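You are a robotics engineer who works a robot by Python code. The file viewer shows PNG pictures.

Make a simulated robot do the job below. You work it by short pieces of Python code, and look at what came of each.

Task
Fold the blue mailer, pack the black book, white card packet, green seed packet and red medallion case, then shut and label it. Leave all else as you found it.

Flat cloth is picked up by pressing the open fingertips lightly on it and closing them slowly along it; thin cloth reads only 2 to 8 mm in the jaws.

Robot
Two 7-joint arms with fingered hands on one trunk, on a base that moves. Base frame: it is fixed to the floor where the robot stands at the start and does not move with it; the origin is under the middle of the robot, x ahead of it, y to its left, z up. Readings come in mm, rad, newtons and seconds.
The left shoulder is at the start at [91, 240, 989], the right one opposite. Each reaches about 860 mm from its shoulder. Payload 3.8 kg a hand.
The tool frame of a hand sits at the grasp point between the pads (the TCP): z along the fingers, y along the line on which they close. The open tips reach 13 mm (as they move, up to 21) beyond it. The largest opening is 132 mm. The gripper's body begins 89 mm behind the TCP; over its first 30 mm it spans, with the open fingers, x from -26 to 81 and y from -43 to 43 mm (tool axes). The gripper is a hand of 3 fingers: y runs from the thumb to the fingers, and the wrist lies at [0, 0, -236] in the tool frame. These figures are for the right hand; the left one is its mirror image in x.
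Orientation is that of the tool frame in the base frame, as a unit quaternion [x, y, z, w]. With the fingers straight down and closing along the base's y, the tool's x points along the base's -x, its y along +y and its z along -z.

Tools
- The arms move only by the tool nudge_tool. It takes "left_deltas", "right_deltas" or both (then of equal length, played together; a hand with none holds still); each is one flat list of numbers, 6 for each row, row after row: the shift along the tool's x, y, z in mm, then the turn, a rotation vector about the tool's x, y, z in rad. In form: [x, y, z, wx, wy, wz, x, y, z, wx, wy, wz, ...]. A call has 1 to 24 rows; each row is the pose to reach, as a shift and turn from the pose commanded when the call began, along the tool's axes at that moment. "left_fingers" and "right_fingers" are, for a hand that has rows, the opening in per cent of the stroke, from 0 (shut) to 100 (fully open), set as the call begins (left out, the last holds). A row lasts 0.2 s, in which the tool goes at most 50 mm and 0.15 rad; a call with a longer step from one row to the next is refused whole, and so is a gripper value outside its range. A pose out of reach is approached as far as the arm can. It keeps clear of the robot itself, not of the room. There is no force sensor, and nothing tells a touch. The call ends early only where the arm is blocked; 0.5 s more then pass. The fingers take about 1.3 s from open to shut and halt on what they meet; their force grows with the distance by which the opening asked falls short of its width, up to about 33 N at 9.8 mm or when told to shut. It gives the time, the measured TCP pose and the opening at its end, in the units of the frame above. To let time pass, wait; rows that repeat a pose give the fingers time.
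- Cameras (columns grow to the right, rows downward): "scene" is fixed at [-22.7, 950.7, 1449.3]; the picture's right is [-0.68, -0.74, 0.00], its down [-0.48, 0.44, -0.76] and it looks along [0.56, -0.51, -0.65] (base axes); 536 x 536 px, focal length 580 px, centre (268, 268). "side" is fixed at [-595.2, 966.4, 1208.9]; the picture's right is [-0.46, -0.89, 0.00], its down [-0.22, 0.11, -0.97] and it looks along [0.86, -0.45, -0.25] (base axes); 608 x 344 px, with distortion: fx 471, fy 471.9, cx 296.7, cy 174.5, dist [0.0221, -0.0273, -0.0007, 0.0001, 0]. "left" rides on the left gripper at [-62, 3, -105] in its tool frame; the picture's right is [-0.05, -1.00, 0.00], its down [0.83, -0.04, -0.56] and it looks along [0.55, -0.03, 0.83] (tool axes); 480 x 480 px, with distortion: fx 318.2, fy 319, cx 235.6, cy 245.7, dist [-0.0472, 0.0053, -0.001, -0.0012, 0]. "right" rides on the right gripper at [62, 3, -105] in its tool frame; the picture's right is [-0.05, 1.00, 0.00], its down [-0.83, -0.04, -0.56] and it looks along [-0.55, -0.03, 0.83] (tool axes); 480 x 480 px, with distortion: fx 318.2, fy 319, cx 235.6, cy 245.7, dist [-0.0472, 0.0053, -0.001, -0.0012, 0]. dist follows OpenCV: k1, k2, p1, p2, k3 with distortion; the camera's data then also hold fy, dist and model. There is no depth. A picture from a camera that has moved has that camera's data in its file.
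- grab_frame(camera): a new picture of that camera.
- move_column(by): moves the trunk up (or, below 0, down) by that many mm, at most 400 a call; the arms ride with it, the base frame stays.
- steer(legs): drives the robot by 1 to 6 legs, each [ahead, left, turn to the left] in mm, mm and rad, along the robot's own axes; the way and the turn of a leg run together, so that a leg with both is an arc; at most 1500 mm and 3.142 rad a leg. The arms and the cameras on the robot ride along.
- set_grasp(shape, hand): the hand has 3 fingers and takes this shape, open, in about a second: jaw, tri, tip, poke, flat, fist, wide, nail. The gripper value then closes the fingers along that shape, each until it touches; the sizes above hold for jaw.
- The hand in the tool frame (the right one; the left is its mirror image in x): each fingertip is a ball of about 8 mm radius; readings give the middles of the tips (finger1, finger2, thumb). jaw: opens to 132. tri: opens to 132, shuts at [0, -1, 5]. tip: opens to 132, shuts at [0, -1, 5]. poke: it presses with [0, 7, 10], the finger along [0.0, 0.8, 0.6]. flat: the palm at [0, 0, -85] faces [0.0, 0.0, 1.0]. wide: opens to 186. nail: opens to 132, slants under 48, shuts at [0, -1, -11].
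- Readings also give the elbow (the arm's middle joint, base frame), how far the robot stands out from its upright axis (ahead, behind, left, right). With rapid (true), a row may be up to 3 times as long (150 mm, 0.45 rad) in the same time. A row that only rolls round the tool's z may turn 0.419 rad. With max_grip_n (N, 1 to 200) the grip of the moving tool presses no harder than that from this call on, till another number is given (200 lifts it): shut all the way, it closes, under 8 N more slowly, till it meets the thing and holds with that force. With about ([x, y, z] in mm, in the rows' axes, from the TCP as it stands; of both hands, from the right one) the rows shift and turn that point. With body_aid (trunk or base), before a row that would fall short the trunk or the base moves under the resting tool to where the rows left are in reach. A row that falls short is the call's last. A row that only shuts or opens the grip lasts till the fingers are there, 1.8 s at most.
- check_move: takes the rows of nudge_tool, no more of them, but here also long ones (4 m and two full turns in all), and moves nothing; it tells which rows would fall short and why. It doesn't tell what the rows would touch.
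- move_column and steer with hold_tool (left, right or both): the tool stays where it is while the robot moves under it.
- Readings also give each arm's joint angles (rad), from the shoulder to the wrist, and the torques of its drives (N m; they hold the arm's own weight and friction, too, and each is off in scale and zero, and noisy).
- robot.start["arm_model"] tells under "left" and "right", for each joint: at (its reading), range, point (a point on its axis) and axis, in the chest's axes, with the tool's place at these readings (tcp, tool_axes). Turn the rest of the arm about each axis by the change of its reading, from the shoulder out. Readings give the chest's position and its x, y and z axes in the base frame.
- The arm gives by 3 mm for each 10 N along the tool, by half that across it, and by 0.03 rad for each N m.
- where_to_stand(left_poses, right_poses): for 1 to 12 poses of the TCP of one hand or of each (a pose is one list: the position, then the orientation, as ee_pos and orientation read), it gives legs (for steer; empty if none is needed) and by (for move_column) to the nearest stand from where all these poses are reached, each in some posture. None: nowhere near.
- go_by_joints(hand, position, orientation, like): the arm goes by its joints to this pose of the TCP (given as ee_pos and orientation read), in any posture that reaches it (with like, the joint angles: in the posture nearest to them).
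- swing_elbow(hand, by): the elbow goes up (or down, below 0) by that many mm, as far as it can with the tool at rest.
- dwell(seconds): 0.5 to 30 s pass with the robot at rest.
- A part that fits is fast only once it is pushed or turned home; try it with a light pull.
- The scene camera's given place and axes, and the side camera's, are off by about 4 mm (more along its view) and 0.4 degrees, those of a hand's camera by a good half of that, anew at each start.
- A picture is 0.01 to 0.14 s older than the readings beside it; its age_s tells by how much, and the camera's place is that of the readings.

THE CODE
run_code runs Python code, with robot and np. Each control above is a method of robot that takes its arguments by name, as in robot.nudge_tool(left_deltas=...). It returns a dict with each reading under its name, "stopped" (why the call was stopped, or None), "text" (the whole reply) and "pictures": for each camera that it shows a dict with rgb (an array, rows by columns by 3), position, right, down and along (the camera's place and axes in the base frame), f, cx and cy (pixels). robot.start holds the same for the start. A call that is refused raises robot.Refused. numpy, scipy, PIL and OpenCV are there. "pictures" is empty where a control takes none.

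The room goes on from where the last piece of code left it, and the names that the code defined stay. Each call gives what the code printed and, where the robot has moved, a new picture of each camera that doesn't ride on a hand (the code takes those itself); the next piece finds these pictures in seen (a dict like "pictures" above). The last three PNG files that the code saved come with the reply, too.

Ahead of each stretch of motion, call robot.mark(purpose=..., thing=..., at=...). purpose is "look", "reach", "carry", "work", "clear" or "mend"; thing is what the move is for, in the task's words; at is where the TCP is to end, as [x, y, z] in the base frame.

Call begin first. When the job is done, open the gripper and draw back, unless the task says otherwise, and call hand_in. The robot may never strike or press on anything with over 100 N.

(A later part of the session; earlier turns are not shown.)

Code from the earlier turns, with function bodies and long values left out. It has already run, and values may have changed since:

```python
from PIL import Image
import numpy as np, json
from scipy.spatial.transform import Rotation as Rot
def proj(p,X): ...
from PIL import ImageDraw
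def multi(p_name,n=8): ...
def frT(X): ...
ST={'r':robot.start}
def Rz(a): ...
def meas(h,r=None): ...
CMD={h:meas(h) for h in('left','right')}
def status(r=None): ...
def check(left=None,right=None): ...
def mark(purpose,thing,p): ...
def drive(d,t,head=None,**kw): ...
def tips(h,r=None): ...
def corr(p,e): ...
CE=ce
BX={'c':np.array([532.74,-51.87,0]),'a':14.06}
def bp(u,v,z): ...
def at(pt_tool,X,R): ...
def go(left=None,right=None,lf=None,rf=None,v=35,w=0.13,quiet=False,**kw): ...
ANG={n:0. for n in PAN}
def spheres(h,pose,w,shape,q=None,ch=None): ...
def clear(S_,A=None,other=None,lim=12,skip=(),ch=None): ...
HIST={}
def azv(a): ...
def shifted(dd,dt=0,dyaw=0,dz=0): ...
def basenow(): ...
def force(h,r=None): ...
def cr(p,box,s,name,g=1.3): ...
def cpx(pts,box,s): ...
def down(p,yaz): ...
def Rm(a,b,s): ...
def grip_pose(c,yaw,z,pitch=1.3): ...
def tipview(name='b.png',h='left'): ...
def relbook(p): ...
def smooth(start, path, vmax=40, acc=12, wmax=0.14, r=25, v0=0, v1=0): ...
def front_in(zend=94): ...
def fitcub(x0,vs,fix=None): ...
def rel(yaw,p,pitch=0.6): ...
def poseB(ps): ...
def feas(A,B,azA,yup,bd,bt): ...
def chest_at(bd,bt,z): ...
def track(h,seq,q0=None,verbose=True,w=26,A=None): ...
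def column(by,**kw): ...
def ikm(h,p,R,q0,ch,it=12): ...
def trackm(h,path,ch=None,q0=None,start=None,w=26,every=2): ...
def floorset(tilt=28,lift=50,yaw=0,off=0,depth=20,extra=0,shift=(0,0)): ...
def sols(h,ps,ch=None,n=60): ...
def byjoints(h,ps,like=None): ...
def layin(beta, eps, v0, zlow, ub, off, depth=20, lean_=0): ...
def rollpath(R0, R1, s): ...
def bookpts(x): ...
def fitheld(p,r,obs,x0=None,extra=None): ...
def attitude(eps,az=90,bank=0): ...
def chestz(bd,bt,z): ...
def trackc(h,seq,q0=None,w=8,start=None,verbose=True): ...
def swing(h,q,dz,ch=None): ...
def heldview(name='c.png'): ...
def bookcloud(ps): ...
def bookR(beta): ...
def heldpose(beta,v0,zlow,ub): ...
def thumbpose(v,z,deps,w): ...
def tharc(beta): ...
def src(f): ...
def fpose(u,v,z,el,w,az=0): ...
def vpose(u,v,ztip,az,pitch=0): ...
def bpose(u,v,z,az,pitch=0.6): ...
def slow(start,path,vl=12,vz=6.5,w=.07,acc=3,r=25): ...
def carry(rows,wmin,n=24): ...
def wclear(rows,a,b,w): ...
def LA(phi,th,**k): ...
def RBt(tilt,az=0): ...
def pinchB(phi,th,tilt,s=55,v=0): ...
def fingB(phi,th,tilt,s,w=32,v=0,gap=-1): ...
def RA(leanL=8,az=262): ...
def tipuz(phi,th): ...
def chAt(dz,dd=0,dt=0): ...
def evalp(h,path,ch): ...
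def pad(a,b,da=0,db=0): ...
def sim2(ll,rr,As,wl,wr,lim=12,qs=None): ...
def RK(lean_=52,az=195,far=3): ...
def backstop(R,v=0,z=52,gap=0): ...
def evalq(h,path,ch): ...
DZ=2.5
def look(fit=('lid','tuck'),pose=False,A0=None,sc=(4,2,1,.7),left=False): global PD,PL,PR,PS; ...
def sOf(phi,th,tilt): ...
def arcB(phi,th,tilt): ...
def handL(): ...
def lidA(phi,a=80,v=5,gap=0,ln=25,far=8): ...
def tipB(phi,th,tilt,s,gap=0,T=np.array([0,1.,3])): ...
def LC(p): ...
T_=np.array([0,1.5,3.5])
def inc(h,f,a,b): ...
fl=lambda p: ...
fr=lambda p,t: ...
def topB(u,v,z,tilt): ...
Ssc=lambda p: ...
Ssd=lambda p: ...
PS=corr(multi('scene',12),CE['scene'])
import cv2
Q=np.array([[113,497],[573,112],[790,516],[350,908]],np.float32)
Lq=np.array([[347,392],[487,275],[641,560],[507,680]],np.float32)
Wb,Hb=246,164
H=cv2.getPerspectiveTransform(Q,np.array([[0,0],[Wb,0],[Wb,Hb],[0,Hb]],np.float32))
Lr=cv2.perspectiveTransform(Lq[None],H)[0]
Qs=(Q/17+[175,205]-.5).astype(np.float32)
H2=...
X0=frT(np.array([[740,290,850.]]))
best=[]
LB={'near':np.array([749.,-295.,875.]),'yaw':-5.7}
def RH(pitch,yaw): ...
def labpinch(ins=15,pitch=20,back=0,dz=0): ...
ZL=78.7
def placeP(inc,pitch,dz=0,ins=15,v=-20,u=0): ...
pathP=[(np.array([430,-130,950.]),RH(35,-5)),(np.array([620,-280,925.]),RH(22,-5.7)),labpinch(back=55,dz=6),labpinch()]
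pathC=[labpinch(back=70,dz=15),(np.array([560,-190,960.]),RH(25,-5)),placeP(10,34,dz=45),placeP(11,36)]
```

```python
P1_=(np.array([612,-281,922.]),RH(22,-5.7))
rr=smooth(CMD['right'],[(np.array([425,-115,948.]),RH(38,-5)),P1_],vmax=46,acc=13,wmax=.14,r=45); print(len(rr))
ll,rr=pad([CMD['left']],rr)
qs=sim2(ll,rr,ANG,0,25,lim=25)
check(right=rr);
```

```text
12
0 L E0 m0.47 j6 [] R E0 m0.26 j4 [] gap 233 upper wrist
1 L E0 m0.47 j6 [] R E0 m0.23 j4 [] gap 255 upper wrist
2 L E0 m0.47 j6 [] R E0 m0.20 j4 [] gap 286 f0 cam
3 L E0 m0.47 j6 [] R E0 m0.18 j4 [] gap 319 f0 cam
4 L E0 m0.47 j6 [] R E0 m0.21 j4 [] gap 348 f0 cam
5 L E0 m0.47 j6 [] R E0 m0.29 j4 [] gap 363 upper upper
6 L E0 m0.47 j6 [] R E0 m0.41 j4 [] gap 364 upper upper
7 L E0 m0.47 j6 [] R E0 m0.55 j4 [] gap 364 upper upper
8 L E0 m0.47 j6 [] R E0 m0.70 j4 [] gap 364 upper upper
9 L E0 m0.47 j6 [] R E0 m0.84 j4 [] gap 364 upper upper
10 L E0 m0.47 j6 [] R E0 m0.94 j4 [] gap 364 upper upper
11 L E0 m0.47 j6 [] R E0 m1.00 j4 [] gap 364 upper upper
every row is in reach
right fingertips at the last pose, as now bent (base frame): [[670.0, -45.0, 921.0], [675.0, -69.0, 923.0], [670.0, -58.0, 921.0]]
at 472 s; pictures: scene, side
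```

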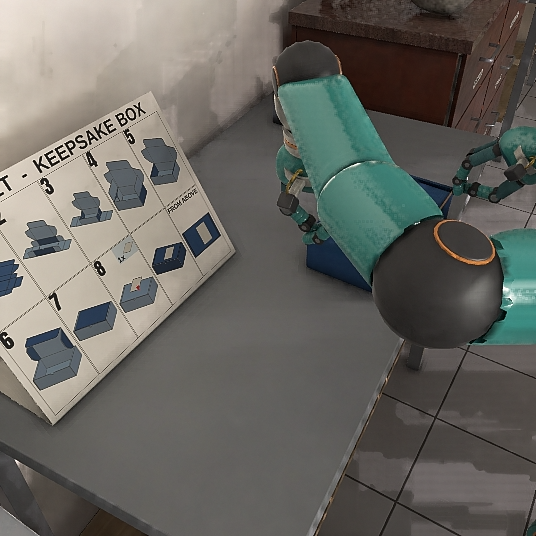

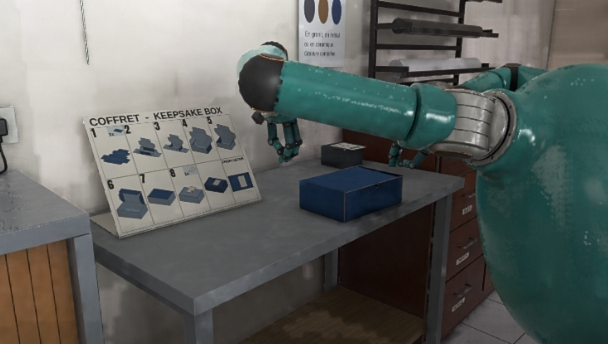

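```python
mark('reach','label',labpinch()[0])
go(right=rr,rf=25,v=50,w=.15,quiet=True)
b=basenow(); c0=dict(CMD)
r=drive(b[0],b[1],ST['r']['robot x, y, heading'][2]+np.radians(8.5),hold_tool='right')
CMD['right']=c0['right']; print((meas('right')[0]-c0['right'][0]).round(1))
PR=corr(multi('right',4),CE['right']); PS=corr(multi('scene',6),CE['scene'])
def labX(z=None,LB=LB):
    e=azv(LB['yaw']); f=azv(LB['yaw']+90); return np.array([LB['near']+e*a+f*b for a,b in((0,39),(116,39),(116,-39),(0,-39))])
def drawX(p,X,box,s,name,g=1.2,dz=0):
    im=cr(p,box,s,name,g); d=ImageDraw.Draw(im); uv=(proj(p,frT(X+[0,0,dz]))+.5-box[:2])*s
    for a,b in zip(uv,np.roll(uv,-1,0)): d.line([tuple(a),tuple(b)],fill=(255,0,255))
    im.save(name)
drawX(PR,labX(),(0,0,480,480),2,'a.png',1.1,DZ); drawX(PS,labX(),(260,40,460,200),5,'b.png')
```

```text
robot at [-56.8 160.    0. ] -11.56 [768.0, 280.0, 587.0, 559.0]
left pos [509.3 401.2 968.9] err [0. 0. 0.] rot [0. 0. 0.] w 0.0 q [1.84, 1.62, -1.2, 1.71, -1.22, 1.54, 0.9] elbow [ 266.  619. 1167.]
right pos [ 611.7 -275.1  920.8] err [0. 0. 0.] rot [0. 0. 0.] w 31.6 q [1.63, 1.35, -1.38, 1.7, 0.26, -0.6, 1.54] elbow [ 131. -374. 1094.]
t 477.7 stopped None chest [ -20.  152. 1088.]
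[-0.3  5.9 -1.2]
at 479 s; pictures: scene, side, a.png, b.png
```

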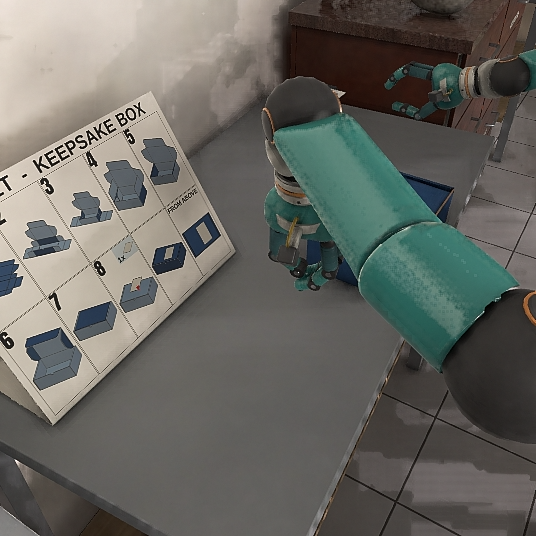

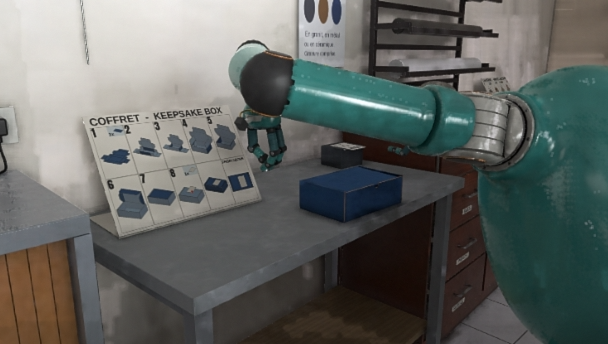

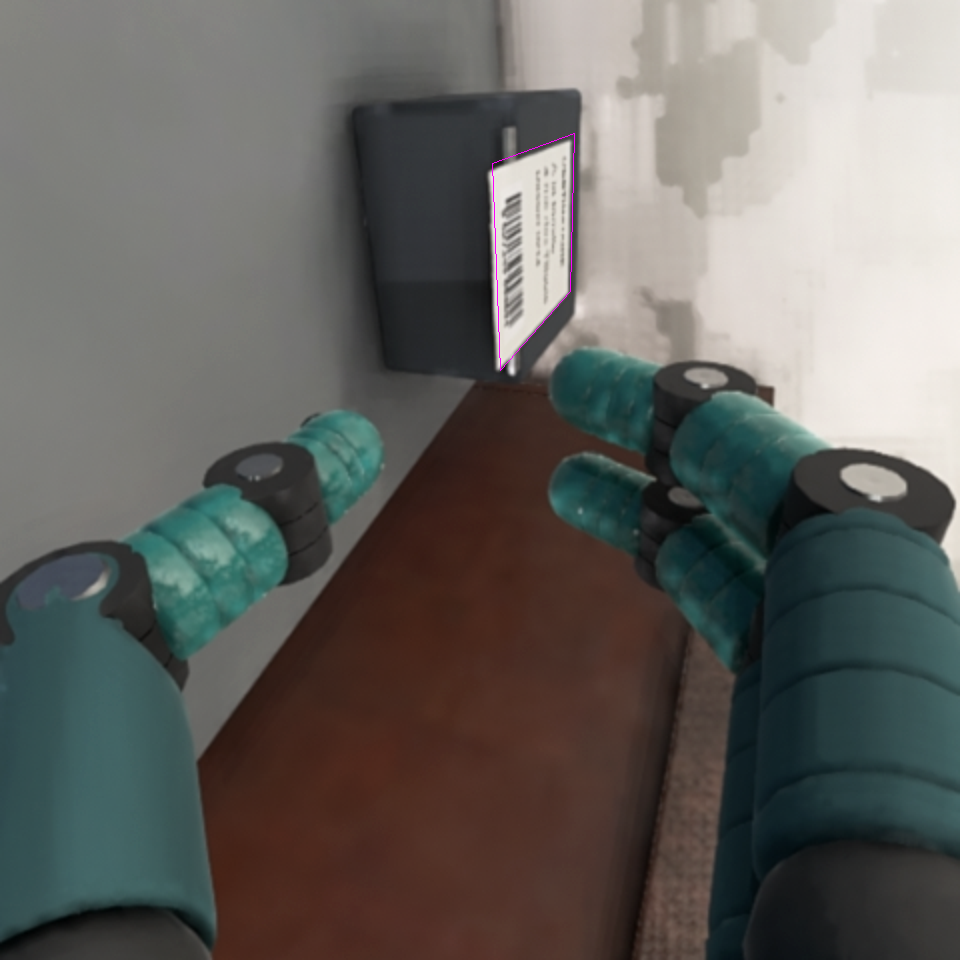

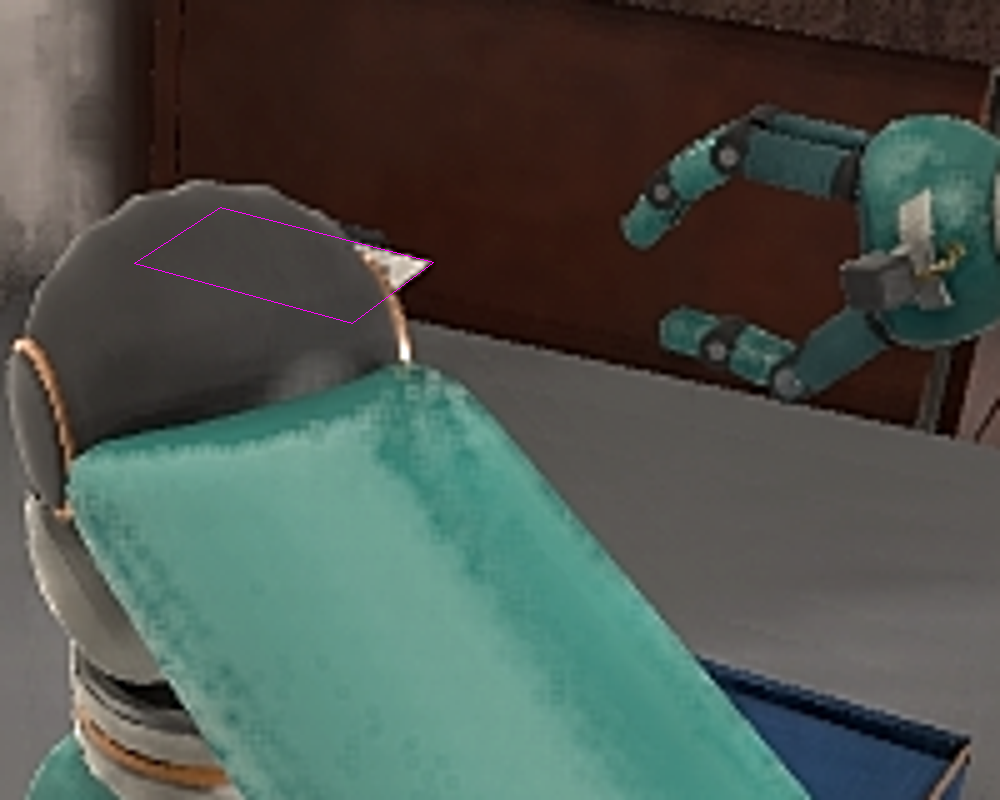

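```python
CMD['right']=(c0['right'][0]+[0,3,0],c0['right'][1])
LB['near']=np.array([749.,-296.5,873.5])
rr=smooth(CMD['right'],[labpinch(back=70,dz=8,pitch=19),labpinch(back=42,pitch=18)],vmax=35,acc=12,r=15)
go(right=rr,v=50,w=.15)
PR2=corr(multi('right',4),CE['right']); PR1=PR
drawX(PR2,labX(),(0,0,480,480),2,'a.png',1.0,DZ); print(tips('right').round(1))
```

```text
left pos [509.5 400.8 969. ] err [ 0.2 -0.4  0.1] rot [ 0.1  0.1 -0.2] w 0.0 q [1.85, 1.62, -1.2, 1.71, -1.22, 1.54, 0.9] elbow [ 266.  619. 1167.]
right pos [ 717.3 -292.   877.5] err [-0.6  1.4  0.1] rot [ 0.1 -0.2 -0.2] w 31.6 q [1.58, 0.98, -1.3, 1.07, 0.13, -0.32, 1.51] elbow [ 206. -307. 1031.]
t 483.2 stopped None chest [ -20.  152. 1088.]
[[ 729.9 -281.5  898.1]
 [ 728.9 -304.9  899.7]
 [ 713.4 -292.   851.5]]
at 484 s; pictures: scene, side, a.png
```

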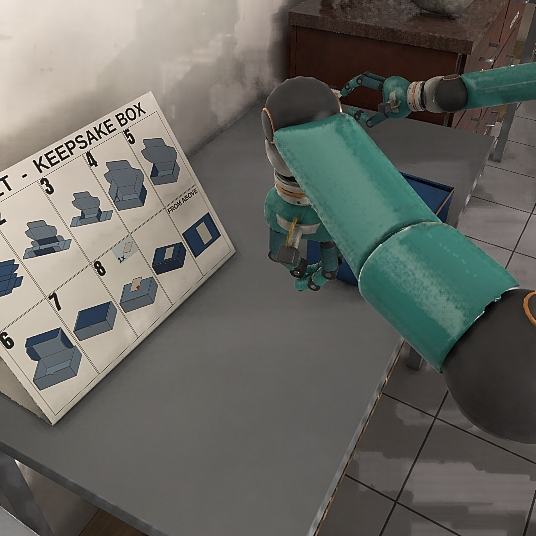

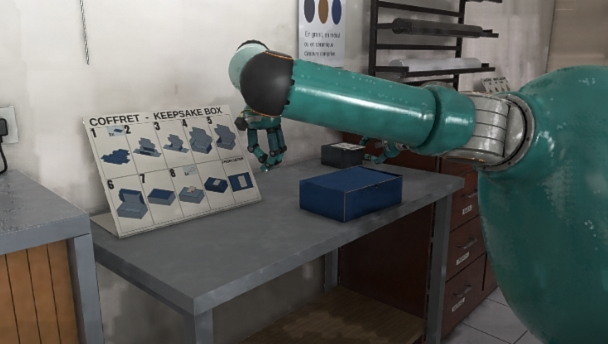

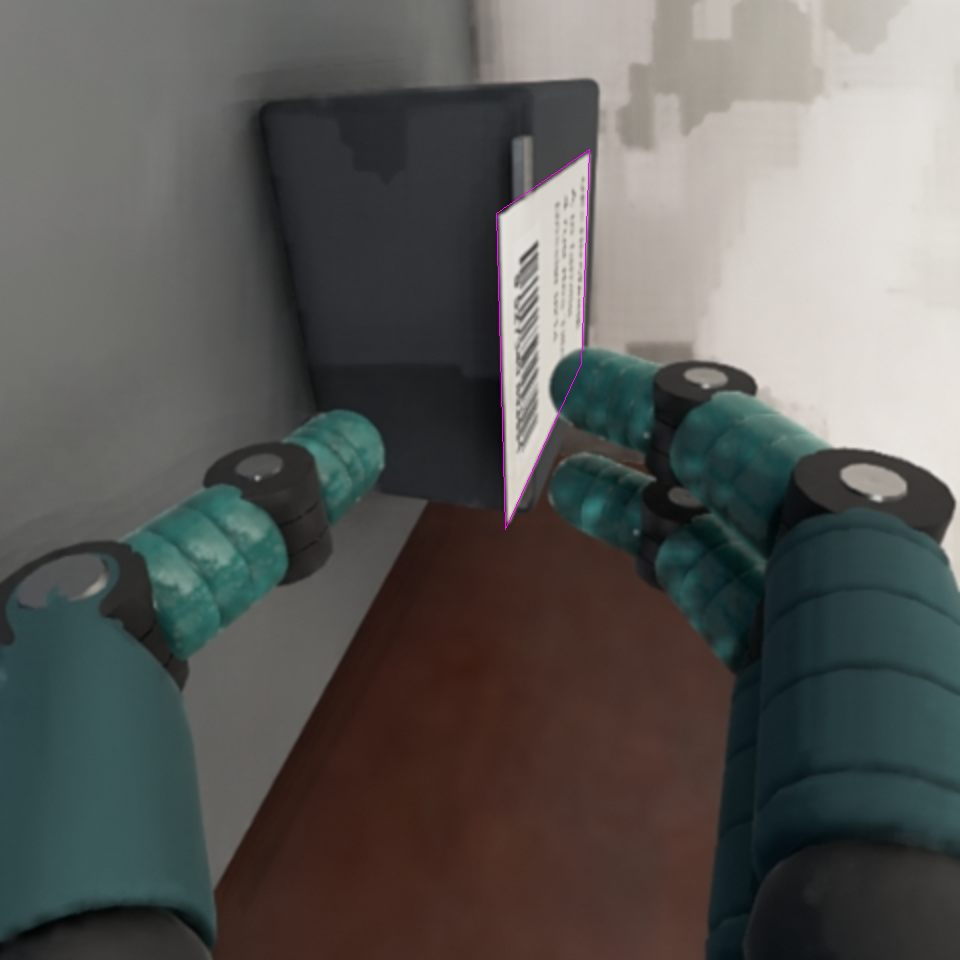

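```python
go(right=[labpinch(back=28,pitch=18),labpinch(back=10,pitch=18),labpinch(pitch=18)],v=50,w=.15,quiet=True)
print(tips('right').round(1))
go(right=[CMD['right']]*4,rf=0,v=50,w=.15,max_grip_n=6)
PR=corr(multi('right',4),CE['right']); drawX(PR,labX(),(0,0,480,480),2,'a.png',1.0,DZ); print(np.round(ST['r']['right_fingertips'],1).tolist(),force('right').round(1))
cr(corr(multi('side',6),CE['side']),(310,125,410,185),10,'b.png',1.4)
```

```text
[[ 771.1 -283.6  897. ]
 [ 770.1 -306.9  898.6]
 [ 754.5 -294.   850.4]]
left pos [509.5 400.8 969. ] err [ 0.2 -0.4  0.1] rot [ 0.1  0.1 -0.2] w 0.0 q [1.85, 1.62, -1.2, 1.71, -1.22, 1.54, 0.9] elbow [ 266.  619. 1167.]
right pos [ 758.2 -294.1  876.9] err [-1.4  3.5 -0.5] rot [ 0.2 -0.2 -0.1] w 0.0 q [1.68, 0.79, -1.42, 0.68, 0.26, -0.14, 1.45] elbow [ 250. -257. 1031.]
t 489.4 stopped None chest [ -20.  152. 1088.]
[[12.6, 8.0, 4.3], [-12.4, 8.4, 5.7], [0.0, -7.1, 5.8]] [ 7.  -1.7 -0. ]
at 492 s; pictures: scene, side, a.png, b.png
```

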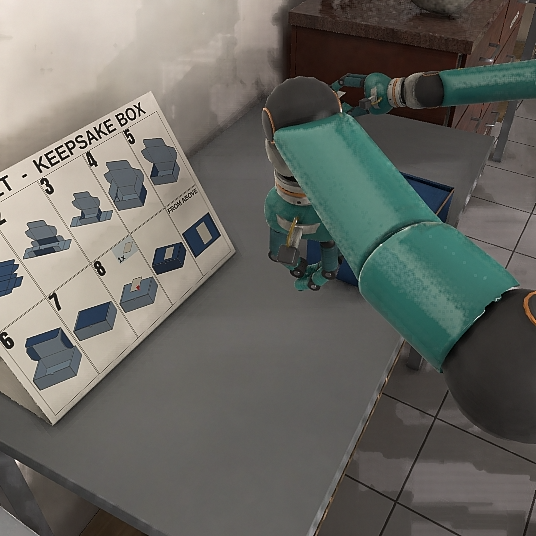

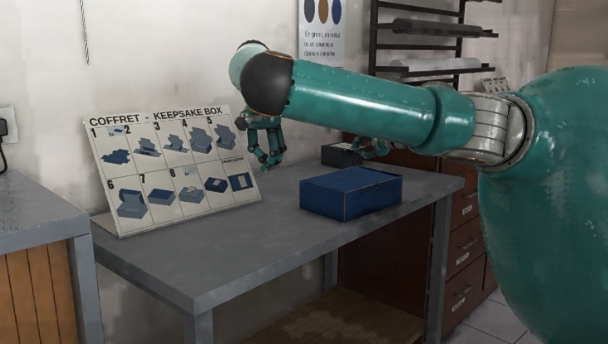

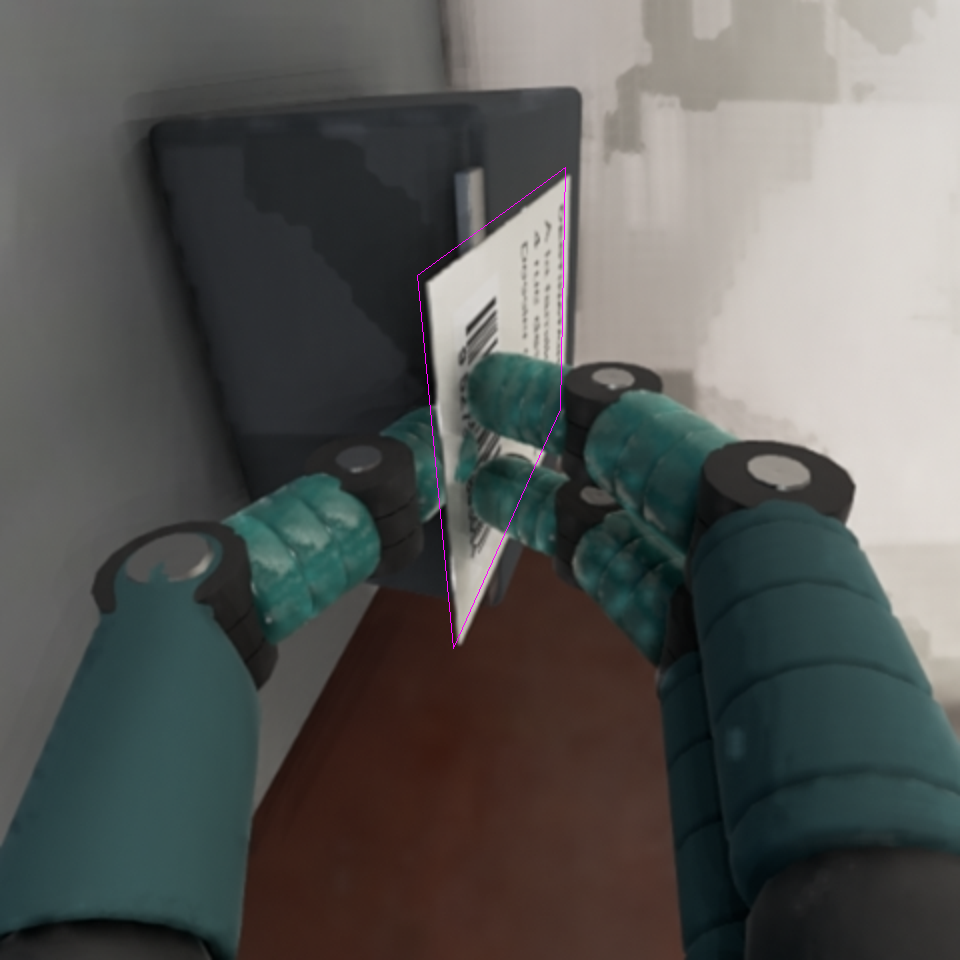

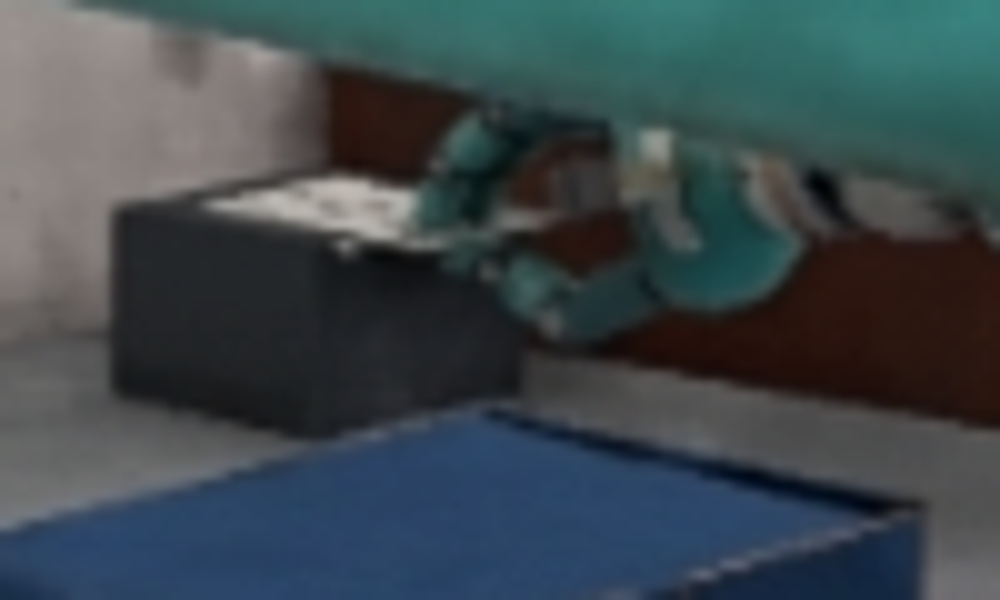

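```python
status(); print(tips('right').round(1), force('right').round(1), BX, ZL, DZ, T_)
PR0=corr(multi('right',4),CE['right']); PS0=corr(multi('scene',6),CE['scene']); PD0=corr(multi('side',6),CE['side'])
cr(PR0,(0,0,480,480),2,'a.png',1.1); cr(PS0,(0,0,536,536),2,'b.png',1.1); cr(PD0,(200,40,500,260),4,'c.png',1.2)
```

```text
left pos [509.5 400.8 969. ] err [ 0.2 -0.4  0.1] rot [ 0.1  0.1 -0.2] w 0.0 q [1.85, 1.62, -1.2, 1.71, -1.22, 1.54, 0.9] elbow [ 266.  619. 1167.]
right pos [ 758.2 -294.1  876.9] err [-1.4  3.5 -0.5] rot [ 0.2 -0.2 -0.1] w 0.0 q [1.68, 0.79, -1.42, 0.68, 0.26, -0.14, 1.45] elbow [ 250. -257. 1031.]
t 489.4 stopped None chest [ -20.  152. 1088.]
[[ 766.  -282.3  883.2]
 [ 764.9 -307.3  883.1]
 [ 761.6 -294.4  868.4]] [ 7.  -1.7 -0. ] {'c': array([508.17507309,  82.72536511,   0.        ]), 'a': -4.431919353545196} 78.7 2.5 [0.  1.5 3.5]
at 496 s; pictures: a.png, b.png, c.png
```

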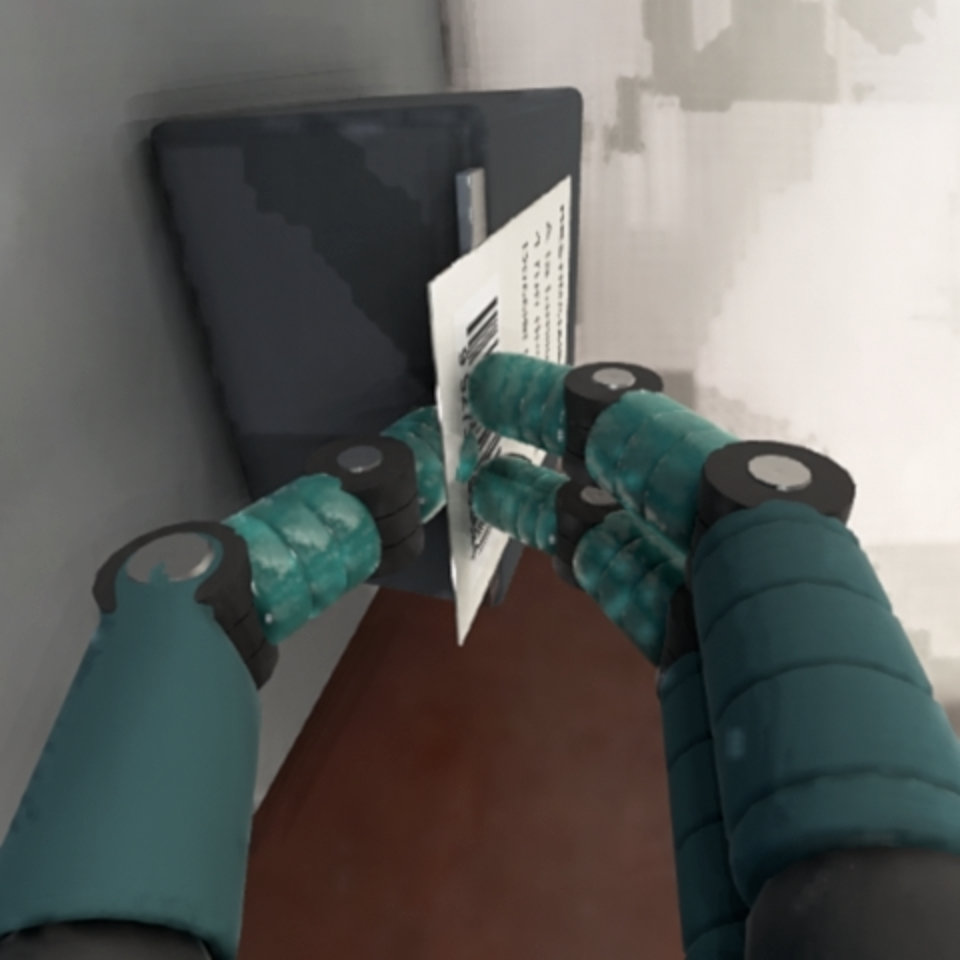

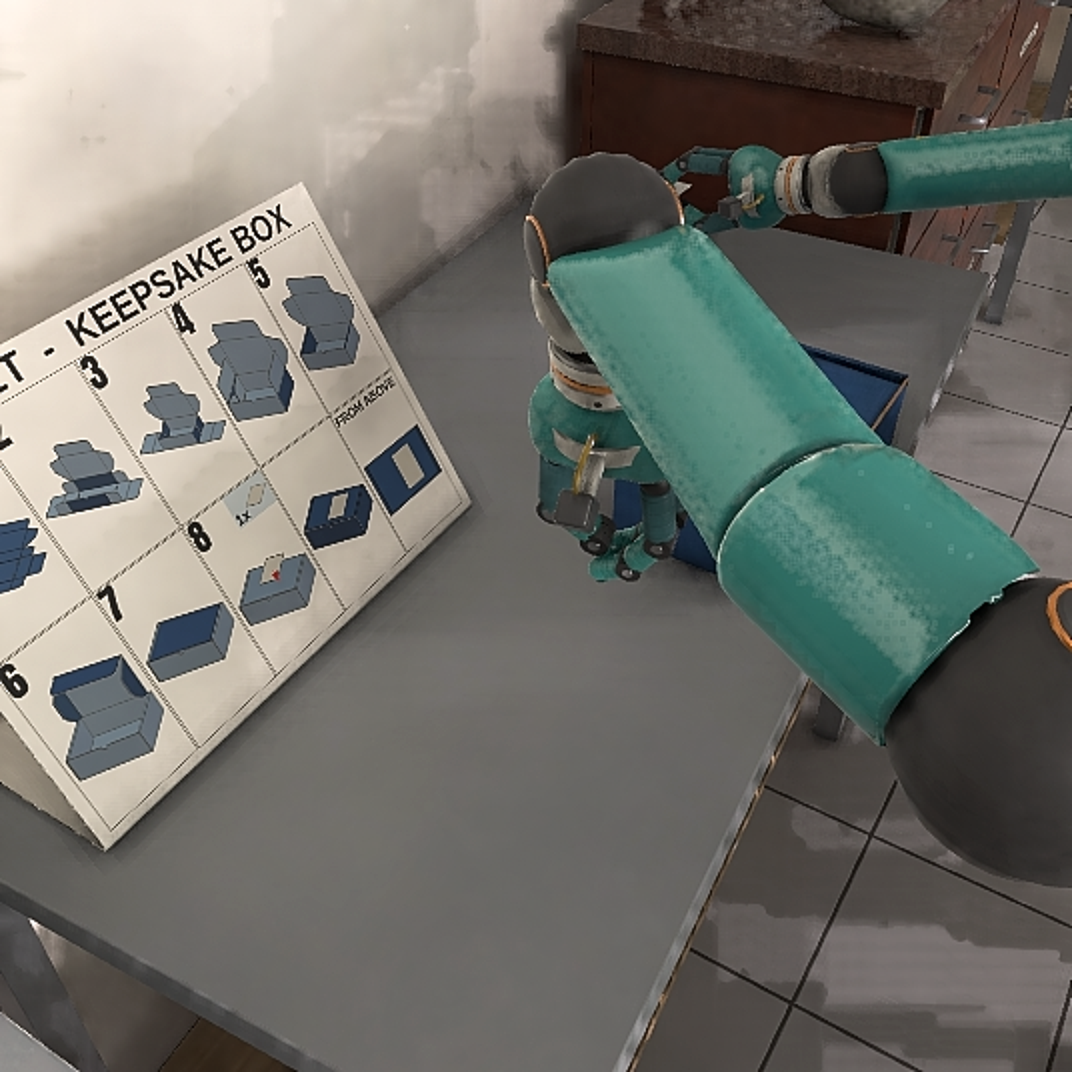

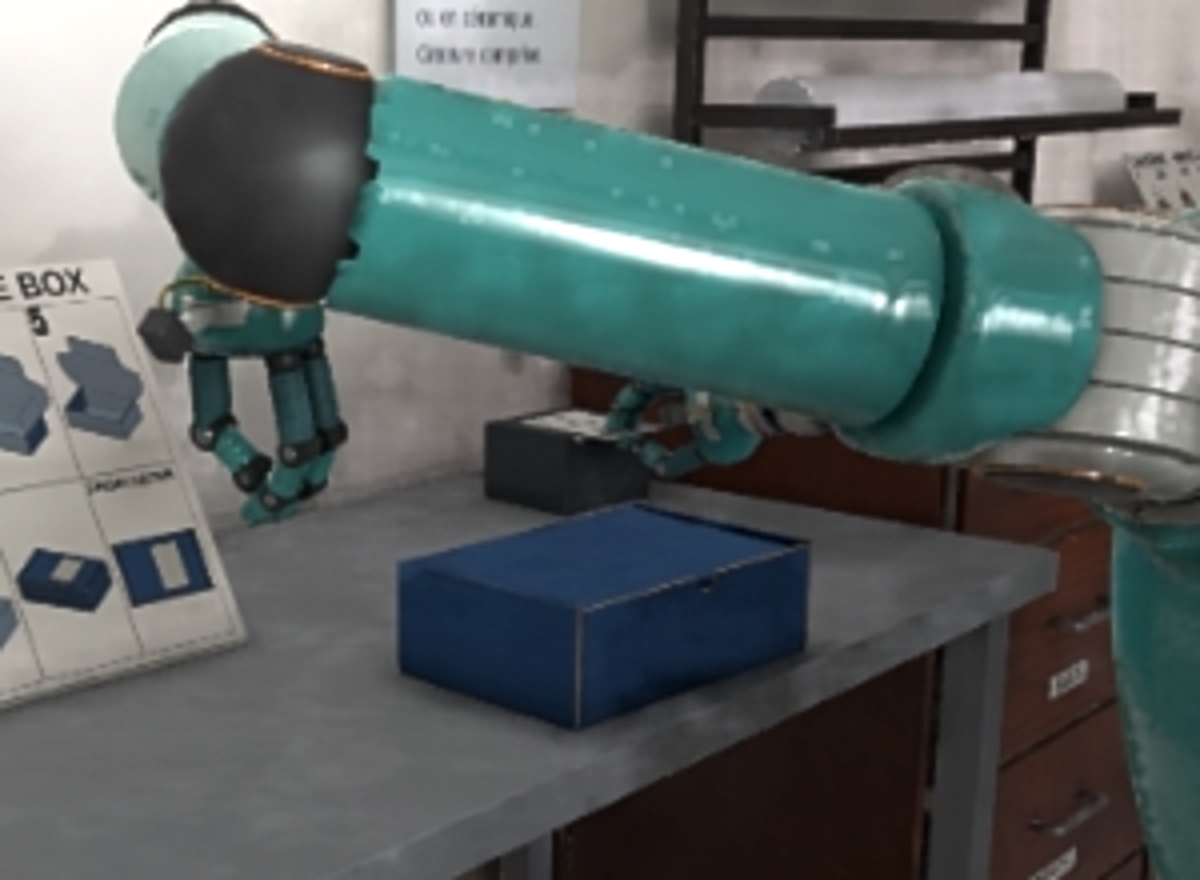

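```python
tg=labpinch(back=45,dz=12,pitch=18)
mark('carry','label',placeP(11,36)[0])
rr=smooth(CMD['right'],[tg],vmax=12,acc=3,r=10); print(len(rr))
go(right=rr,v=50,w=.15)
print(tips('right').round(1), force('right').round(1), ST['r']['right_fingertips'])
PR=corr(multi('right',4),CE['right']); PD=corr(multi('side',6),CE['side']); PS=corr(multi('scene',4),CE['scene'])
cr(PR,(0,0,480,480),2,'a.png',1.1); cr(PD,(290,110,420,200),8,'b.png',1.3); cr(PS,(280,50,420,150),7,'c.png',1.3)
```

```text
7
left pos [509.5 400.9 969.1] err [ 0.1 -0.3  0.2] rot [ 0.2 -0.  -0.1] w 0.0 q [1.85, 1.62, -1.2, 1.71, -1.22, 1.54, 0.91] elbow [ 266.  619. 1167.]
right pos [ 713.3 -291.2  886.8] err [-1.6  1.9 -2.6] rot [ 0.1 -0.2 -0.2] w 0.0 q [1.62, 1.01, -1.35, 1.1, 0.14, -0.34, 1.55] elbow [ 207. -313. 1044.]
t 497.9 stopped None chest [ -20.  152. 1088.]
[[ 721.1 -279.3  893.1]
 [ 718.8 -302.5  891.3]
 [ 715.7 -291.2  879.7]] [-0.2  0.3  0.6] [[12.6, 8.0, 4.3], [-10.7, 6.3, 5.0], [0.2, -6.0, 4.5]]
at 500 s; pictures: scene, side, a.png, b.png, c.png
```

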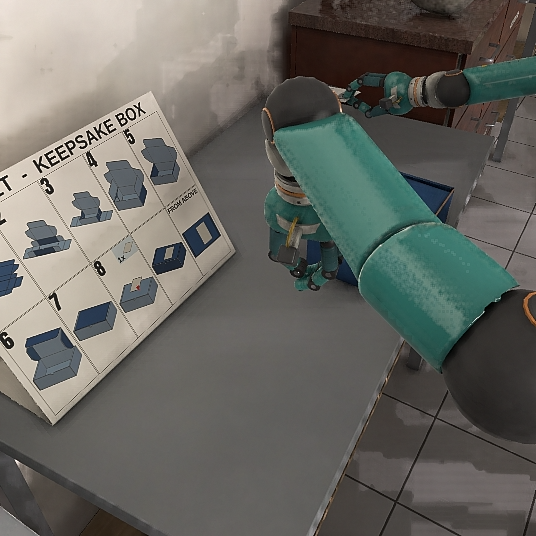

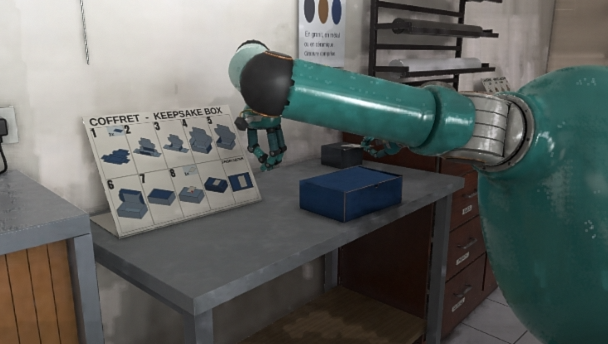

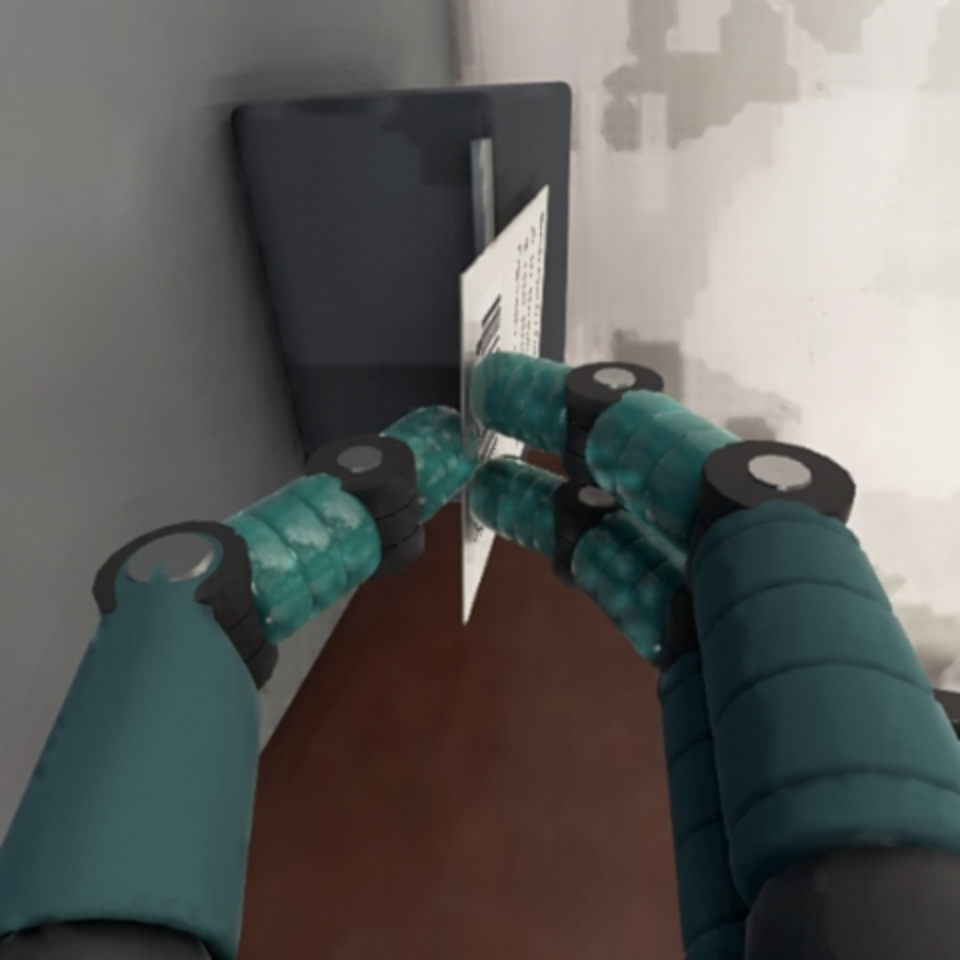

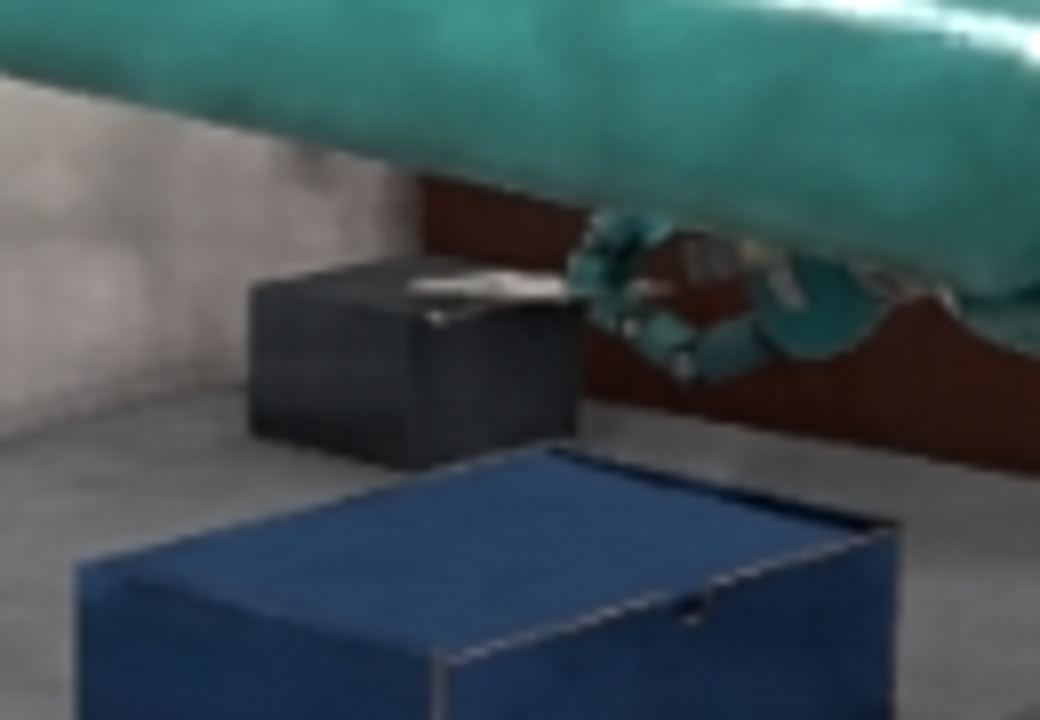

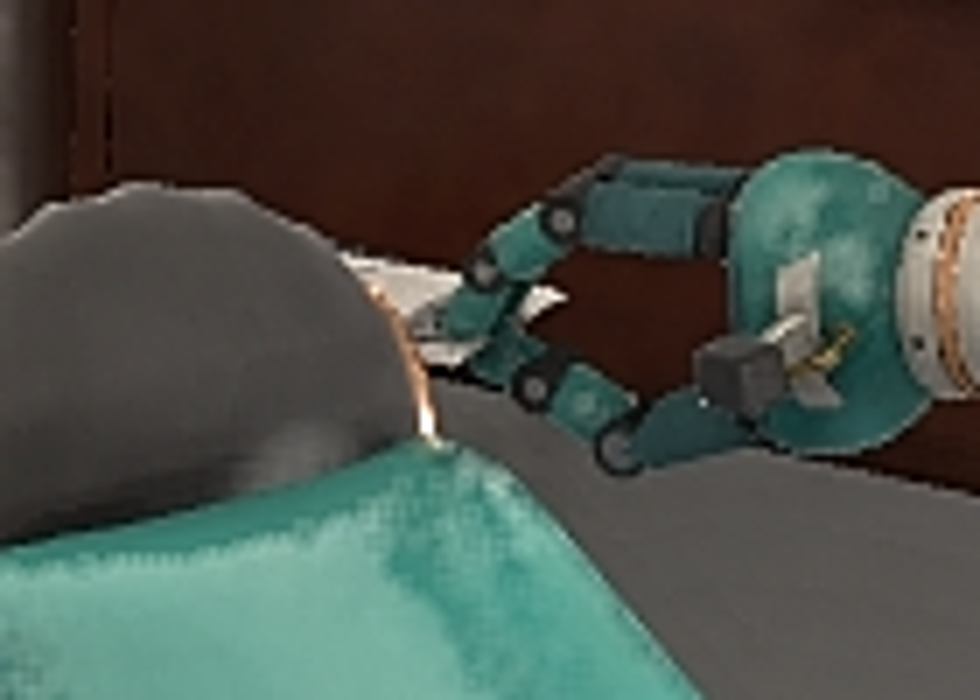

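```python
from scipy.optimize import least_squares
def labC(): return np.array([[0,39,0],[116,39,0],[116,-39,0],[0,-39,0]],float)
def lab_world(x,pose):
    # x: rotvec deg (3), trans (3): label frame (e=along, f=left, n=up) relative to a nominal frame in tool
    p,R=pose; R0=np.array([[0,1,0],[0,0,1],[1,0,0.]])  # columns e,f,n in tool: e=z, f=x, n=y
    Rl=R0@Rot.from_rotvec(np.radians(x[:3])).as_matrix()
    return (labC()@Rl.T+x[3:])@R.T+p, R@Rl
a=cr(PR,(200,70,300,330),4,'a.png',1.1); b=cr(PR0,(200,70,300,330),4,'a.png',1.1)
im=Image.new('RGB',(800,a.height)); im.paste(b,(0,0)); im.paste(a,(400,0)); im.save('a.png')
print(meas('right')[1].round(2))
```

```text
[[ 0.1   0.3   0.95]
 [ 0.99 -0.03 -0.1 ]
 [ 0.    0.95 -0.31]]
at 500 s; pictures: a.png
```

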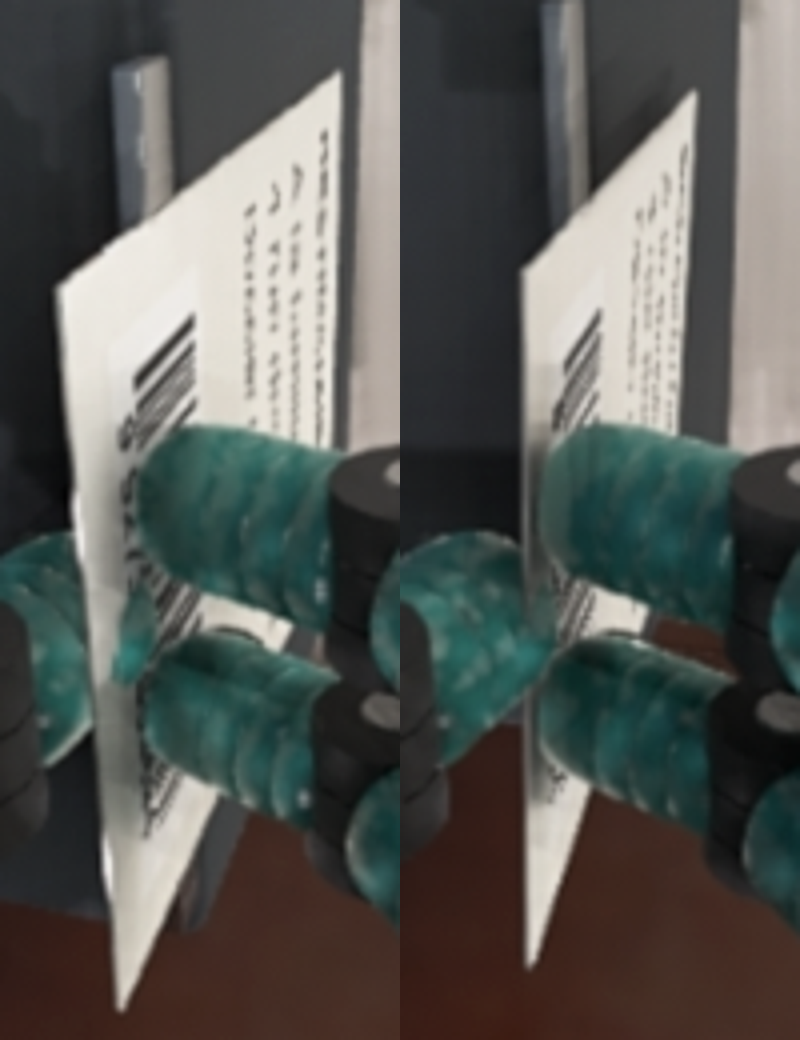

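```python
def fitlab(p,pose,corners,lines,x0=(0,0,0,0,0,-10),extra=()):
    def res(x):
        X,_=lab_world(x,pose); uv=proj(p,frT(X)); r=[]
        for i,c in corners.items(): r+=list(uv[i]-c)
        for (i,j),c in lines:
            L=proj(p,frT(np.linspace(X[i],X[j],30))); k=np.linalg.norm((L[:-1]+L[1:])/2-c,axis=1).argmin(); d=L[k+1]-L[k]; d/=np.linalg.norm(d); r.append(d[0]*(c-L[k])[1]-d[1]*(c-L[k])[0])
        for q,cs in extra:
            uv=proj(q,frT(X-[0,0,DZ]))
            for i,c in cs.items(): r+=list((uv[i]-c)*.5)
        return np.array(r)
    s=least_squares(res,np.array(x0,float)); return s.x,s.fun
cv=lambda x,y:np.array([200+x/4-.5,70+y/4-.5])
pose1=meas('right'); pose0=(np.array([758.2,-294.1,876.9]),pose1[1])
x0,f0=fitlab(PR0,pose0,{0:cv(57,285),1:cv(341,69),3:cv(120,1012)},[((1,2),cv(331,445)),((2,3),cv(215,800))])
x1,f1=fitlab(PR,pose1,{0:cv(122,268),1:cv(296,89),3:cv(129,969)},[((1,2),cv(279,425)),((2,3),cv(189,818)),((2,3),cv(245,630))])
for x,f,ps in((x0,f0,pose0),(x1,f1,pose1)):
    X,Rl=lab_world(x,ps); print(x.round(1),f.round(1)); print(X.round(1))
```

```text
[ -0.  -18.1  -0.   -5.   -2.4  -5.9] [-0.  -0.   0.   0.   0.1  0.  -0.  -0.1]
[[ 755.4 -259.7  876.4]
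 [ 870.8 -271.6  876.9]
 [ 862.7 -349.2  876.9]
 [ 747.4 -337.3  876.4]]
[  2.3 -12.8  -1.1  -5.5   1.    2.8] [-0.1 -0.   0.1  0.1  1.   0.3  0.3 -1.4  0. ]
[[ 720.8 -258.3  888.3]
 [ 835.4 -272.9  878. ]
 [ 825.3 -350.2  875.1]
 [ 710.7 -335.6  885.4]]
at 500 s; pictures: none, as the robot has not moved
```

```python
tg=labpinch(back=21,dz=1,pitch=18)
mark('mend','label',tg[0])
rr=smooth(CMD['right'],[tg],vmax=8,acc=3,r=10); print(len(rr))
go(right=rr,v=50,w=.15)
print(tips('right').round(1), force('right').round(1), ST['r']['right_fingertips'])
PR2=corr(multi('right',3),CE['right']); pose2=meas('right')
a=cr(PR,(200,70,300,330),4,'a.png',1.1); b=cr(PR2,(200,70,300,330),4,'a.png',1.1)
im=Image.new('RGB',(800,a.height)); im.paste(a,(0,0)); im.paste(b,(400,0)); im.save('a.png')
cr(PR2,(0,0,480,480),2,'b.png',1.1)
```

```text
6
left pos [509.5 400.8 969. ] err [ 0.2 -0.4  0.1] rot [ 0.  -0.  -0.3] w 0.0 q [1.85, 1.62, -1.2, 1.71, -1.22, 1.54, 0.91] elbow [ 266.  619. 1167.]
right pos [ 738.7 -293.2  877.7] err [-0.1  2.3 -0.7] rot [ 0.1 -0.1 -0.1] w 0.0 q [1.64, 0.9, -1.37, 0.9, 0.16, -0.24, 1.52] elbow [ 228. -286. 1035.]
t 502.1 stopped None chest [ -20.  152. 1088.]
[[ 746.5 -281.3  884. ]
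 [ 745.2 -305.6  883.7]
 [ 741.2 -293.2  870.6]] [-3.7  0.9  1.6] [[12.6, 8.0, 4.3], [-11.7, 8.1, 5.5], [0.2, -6.0, 4.5]]
at 503 s; pictures: scene, side, a.png, b.png
```

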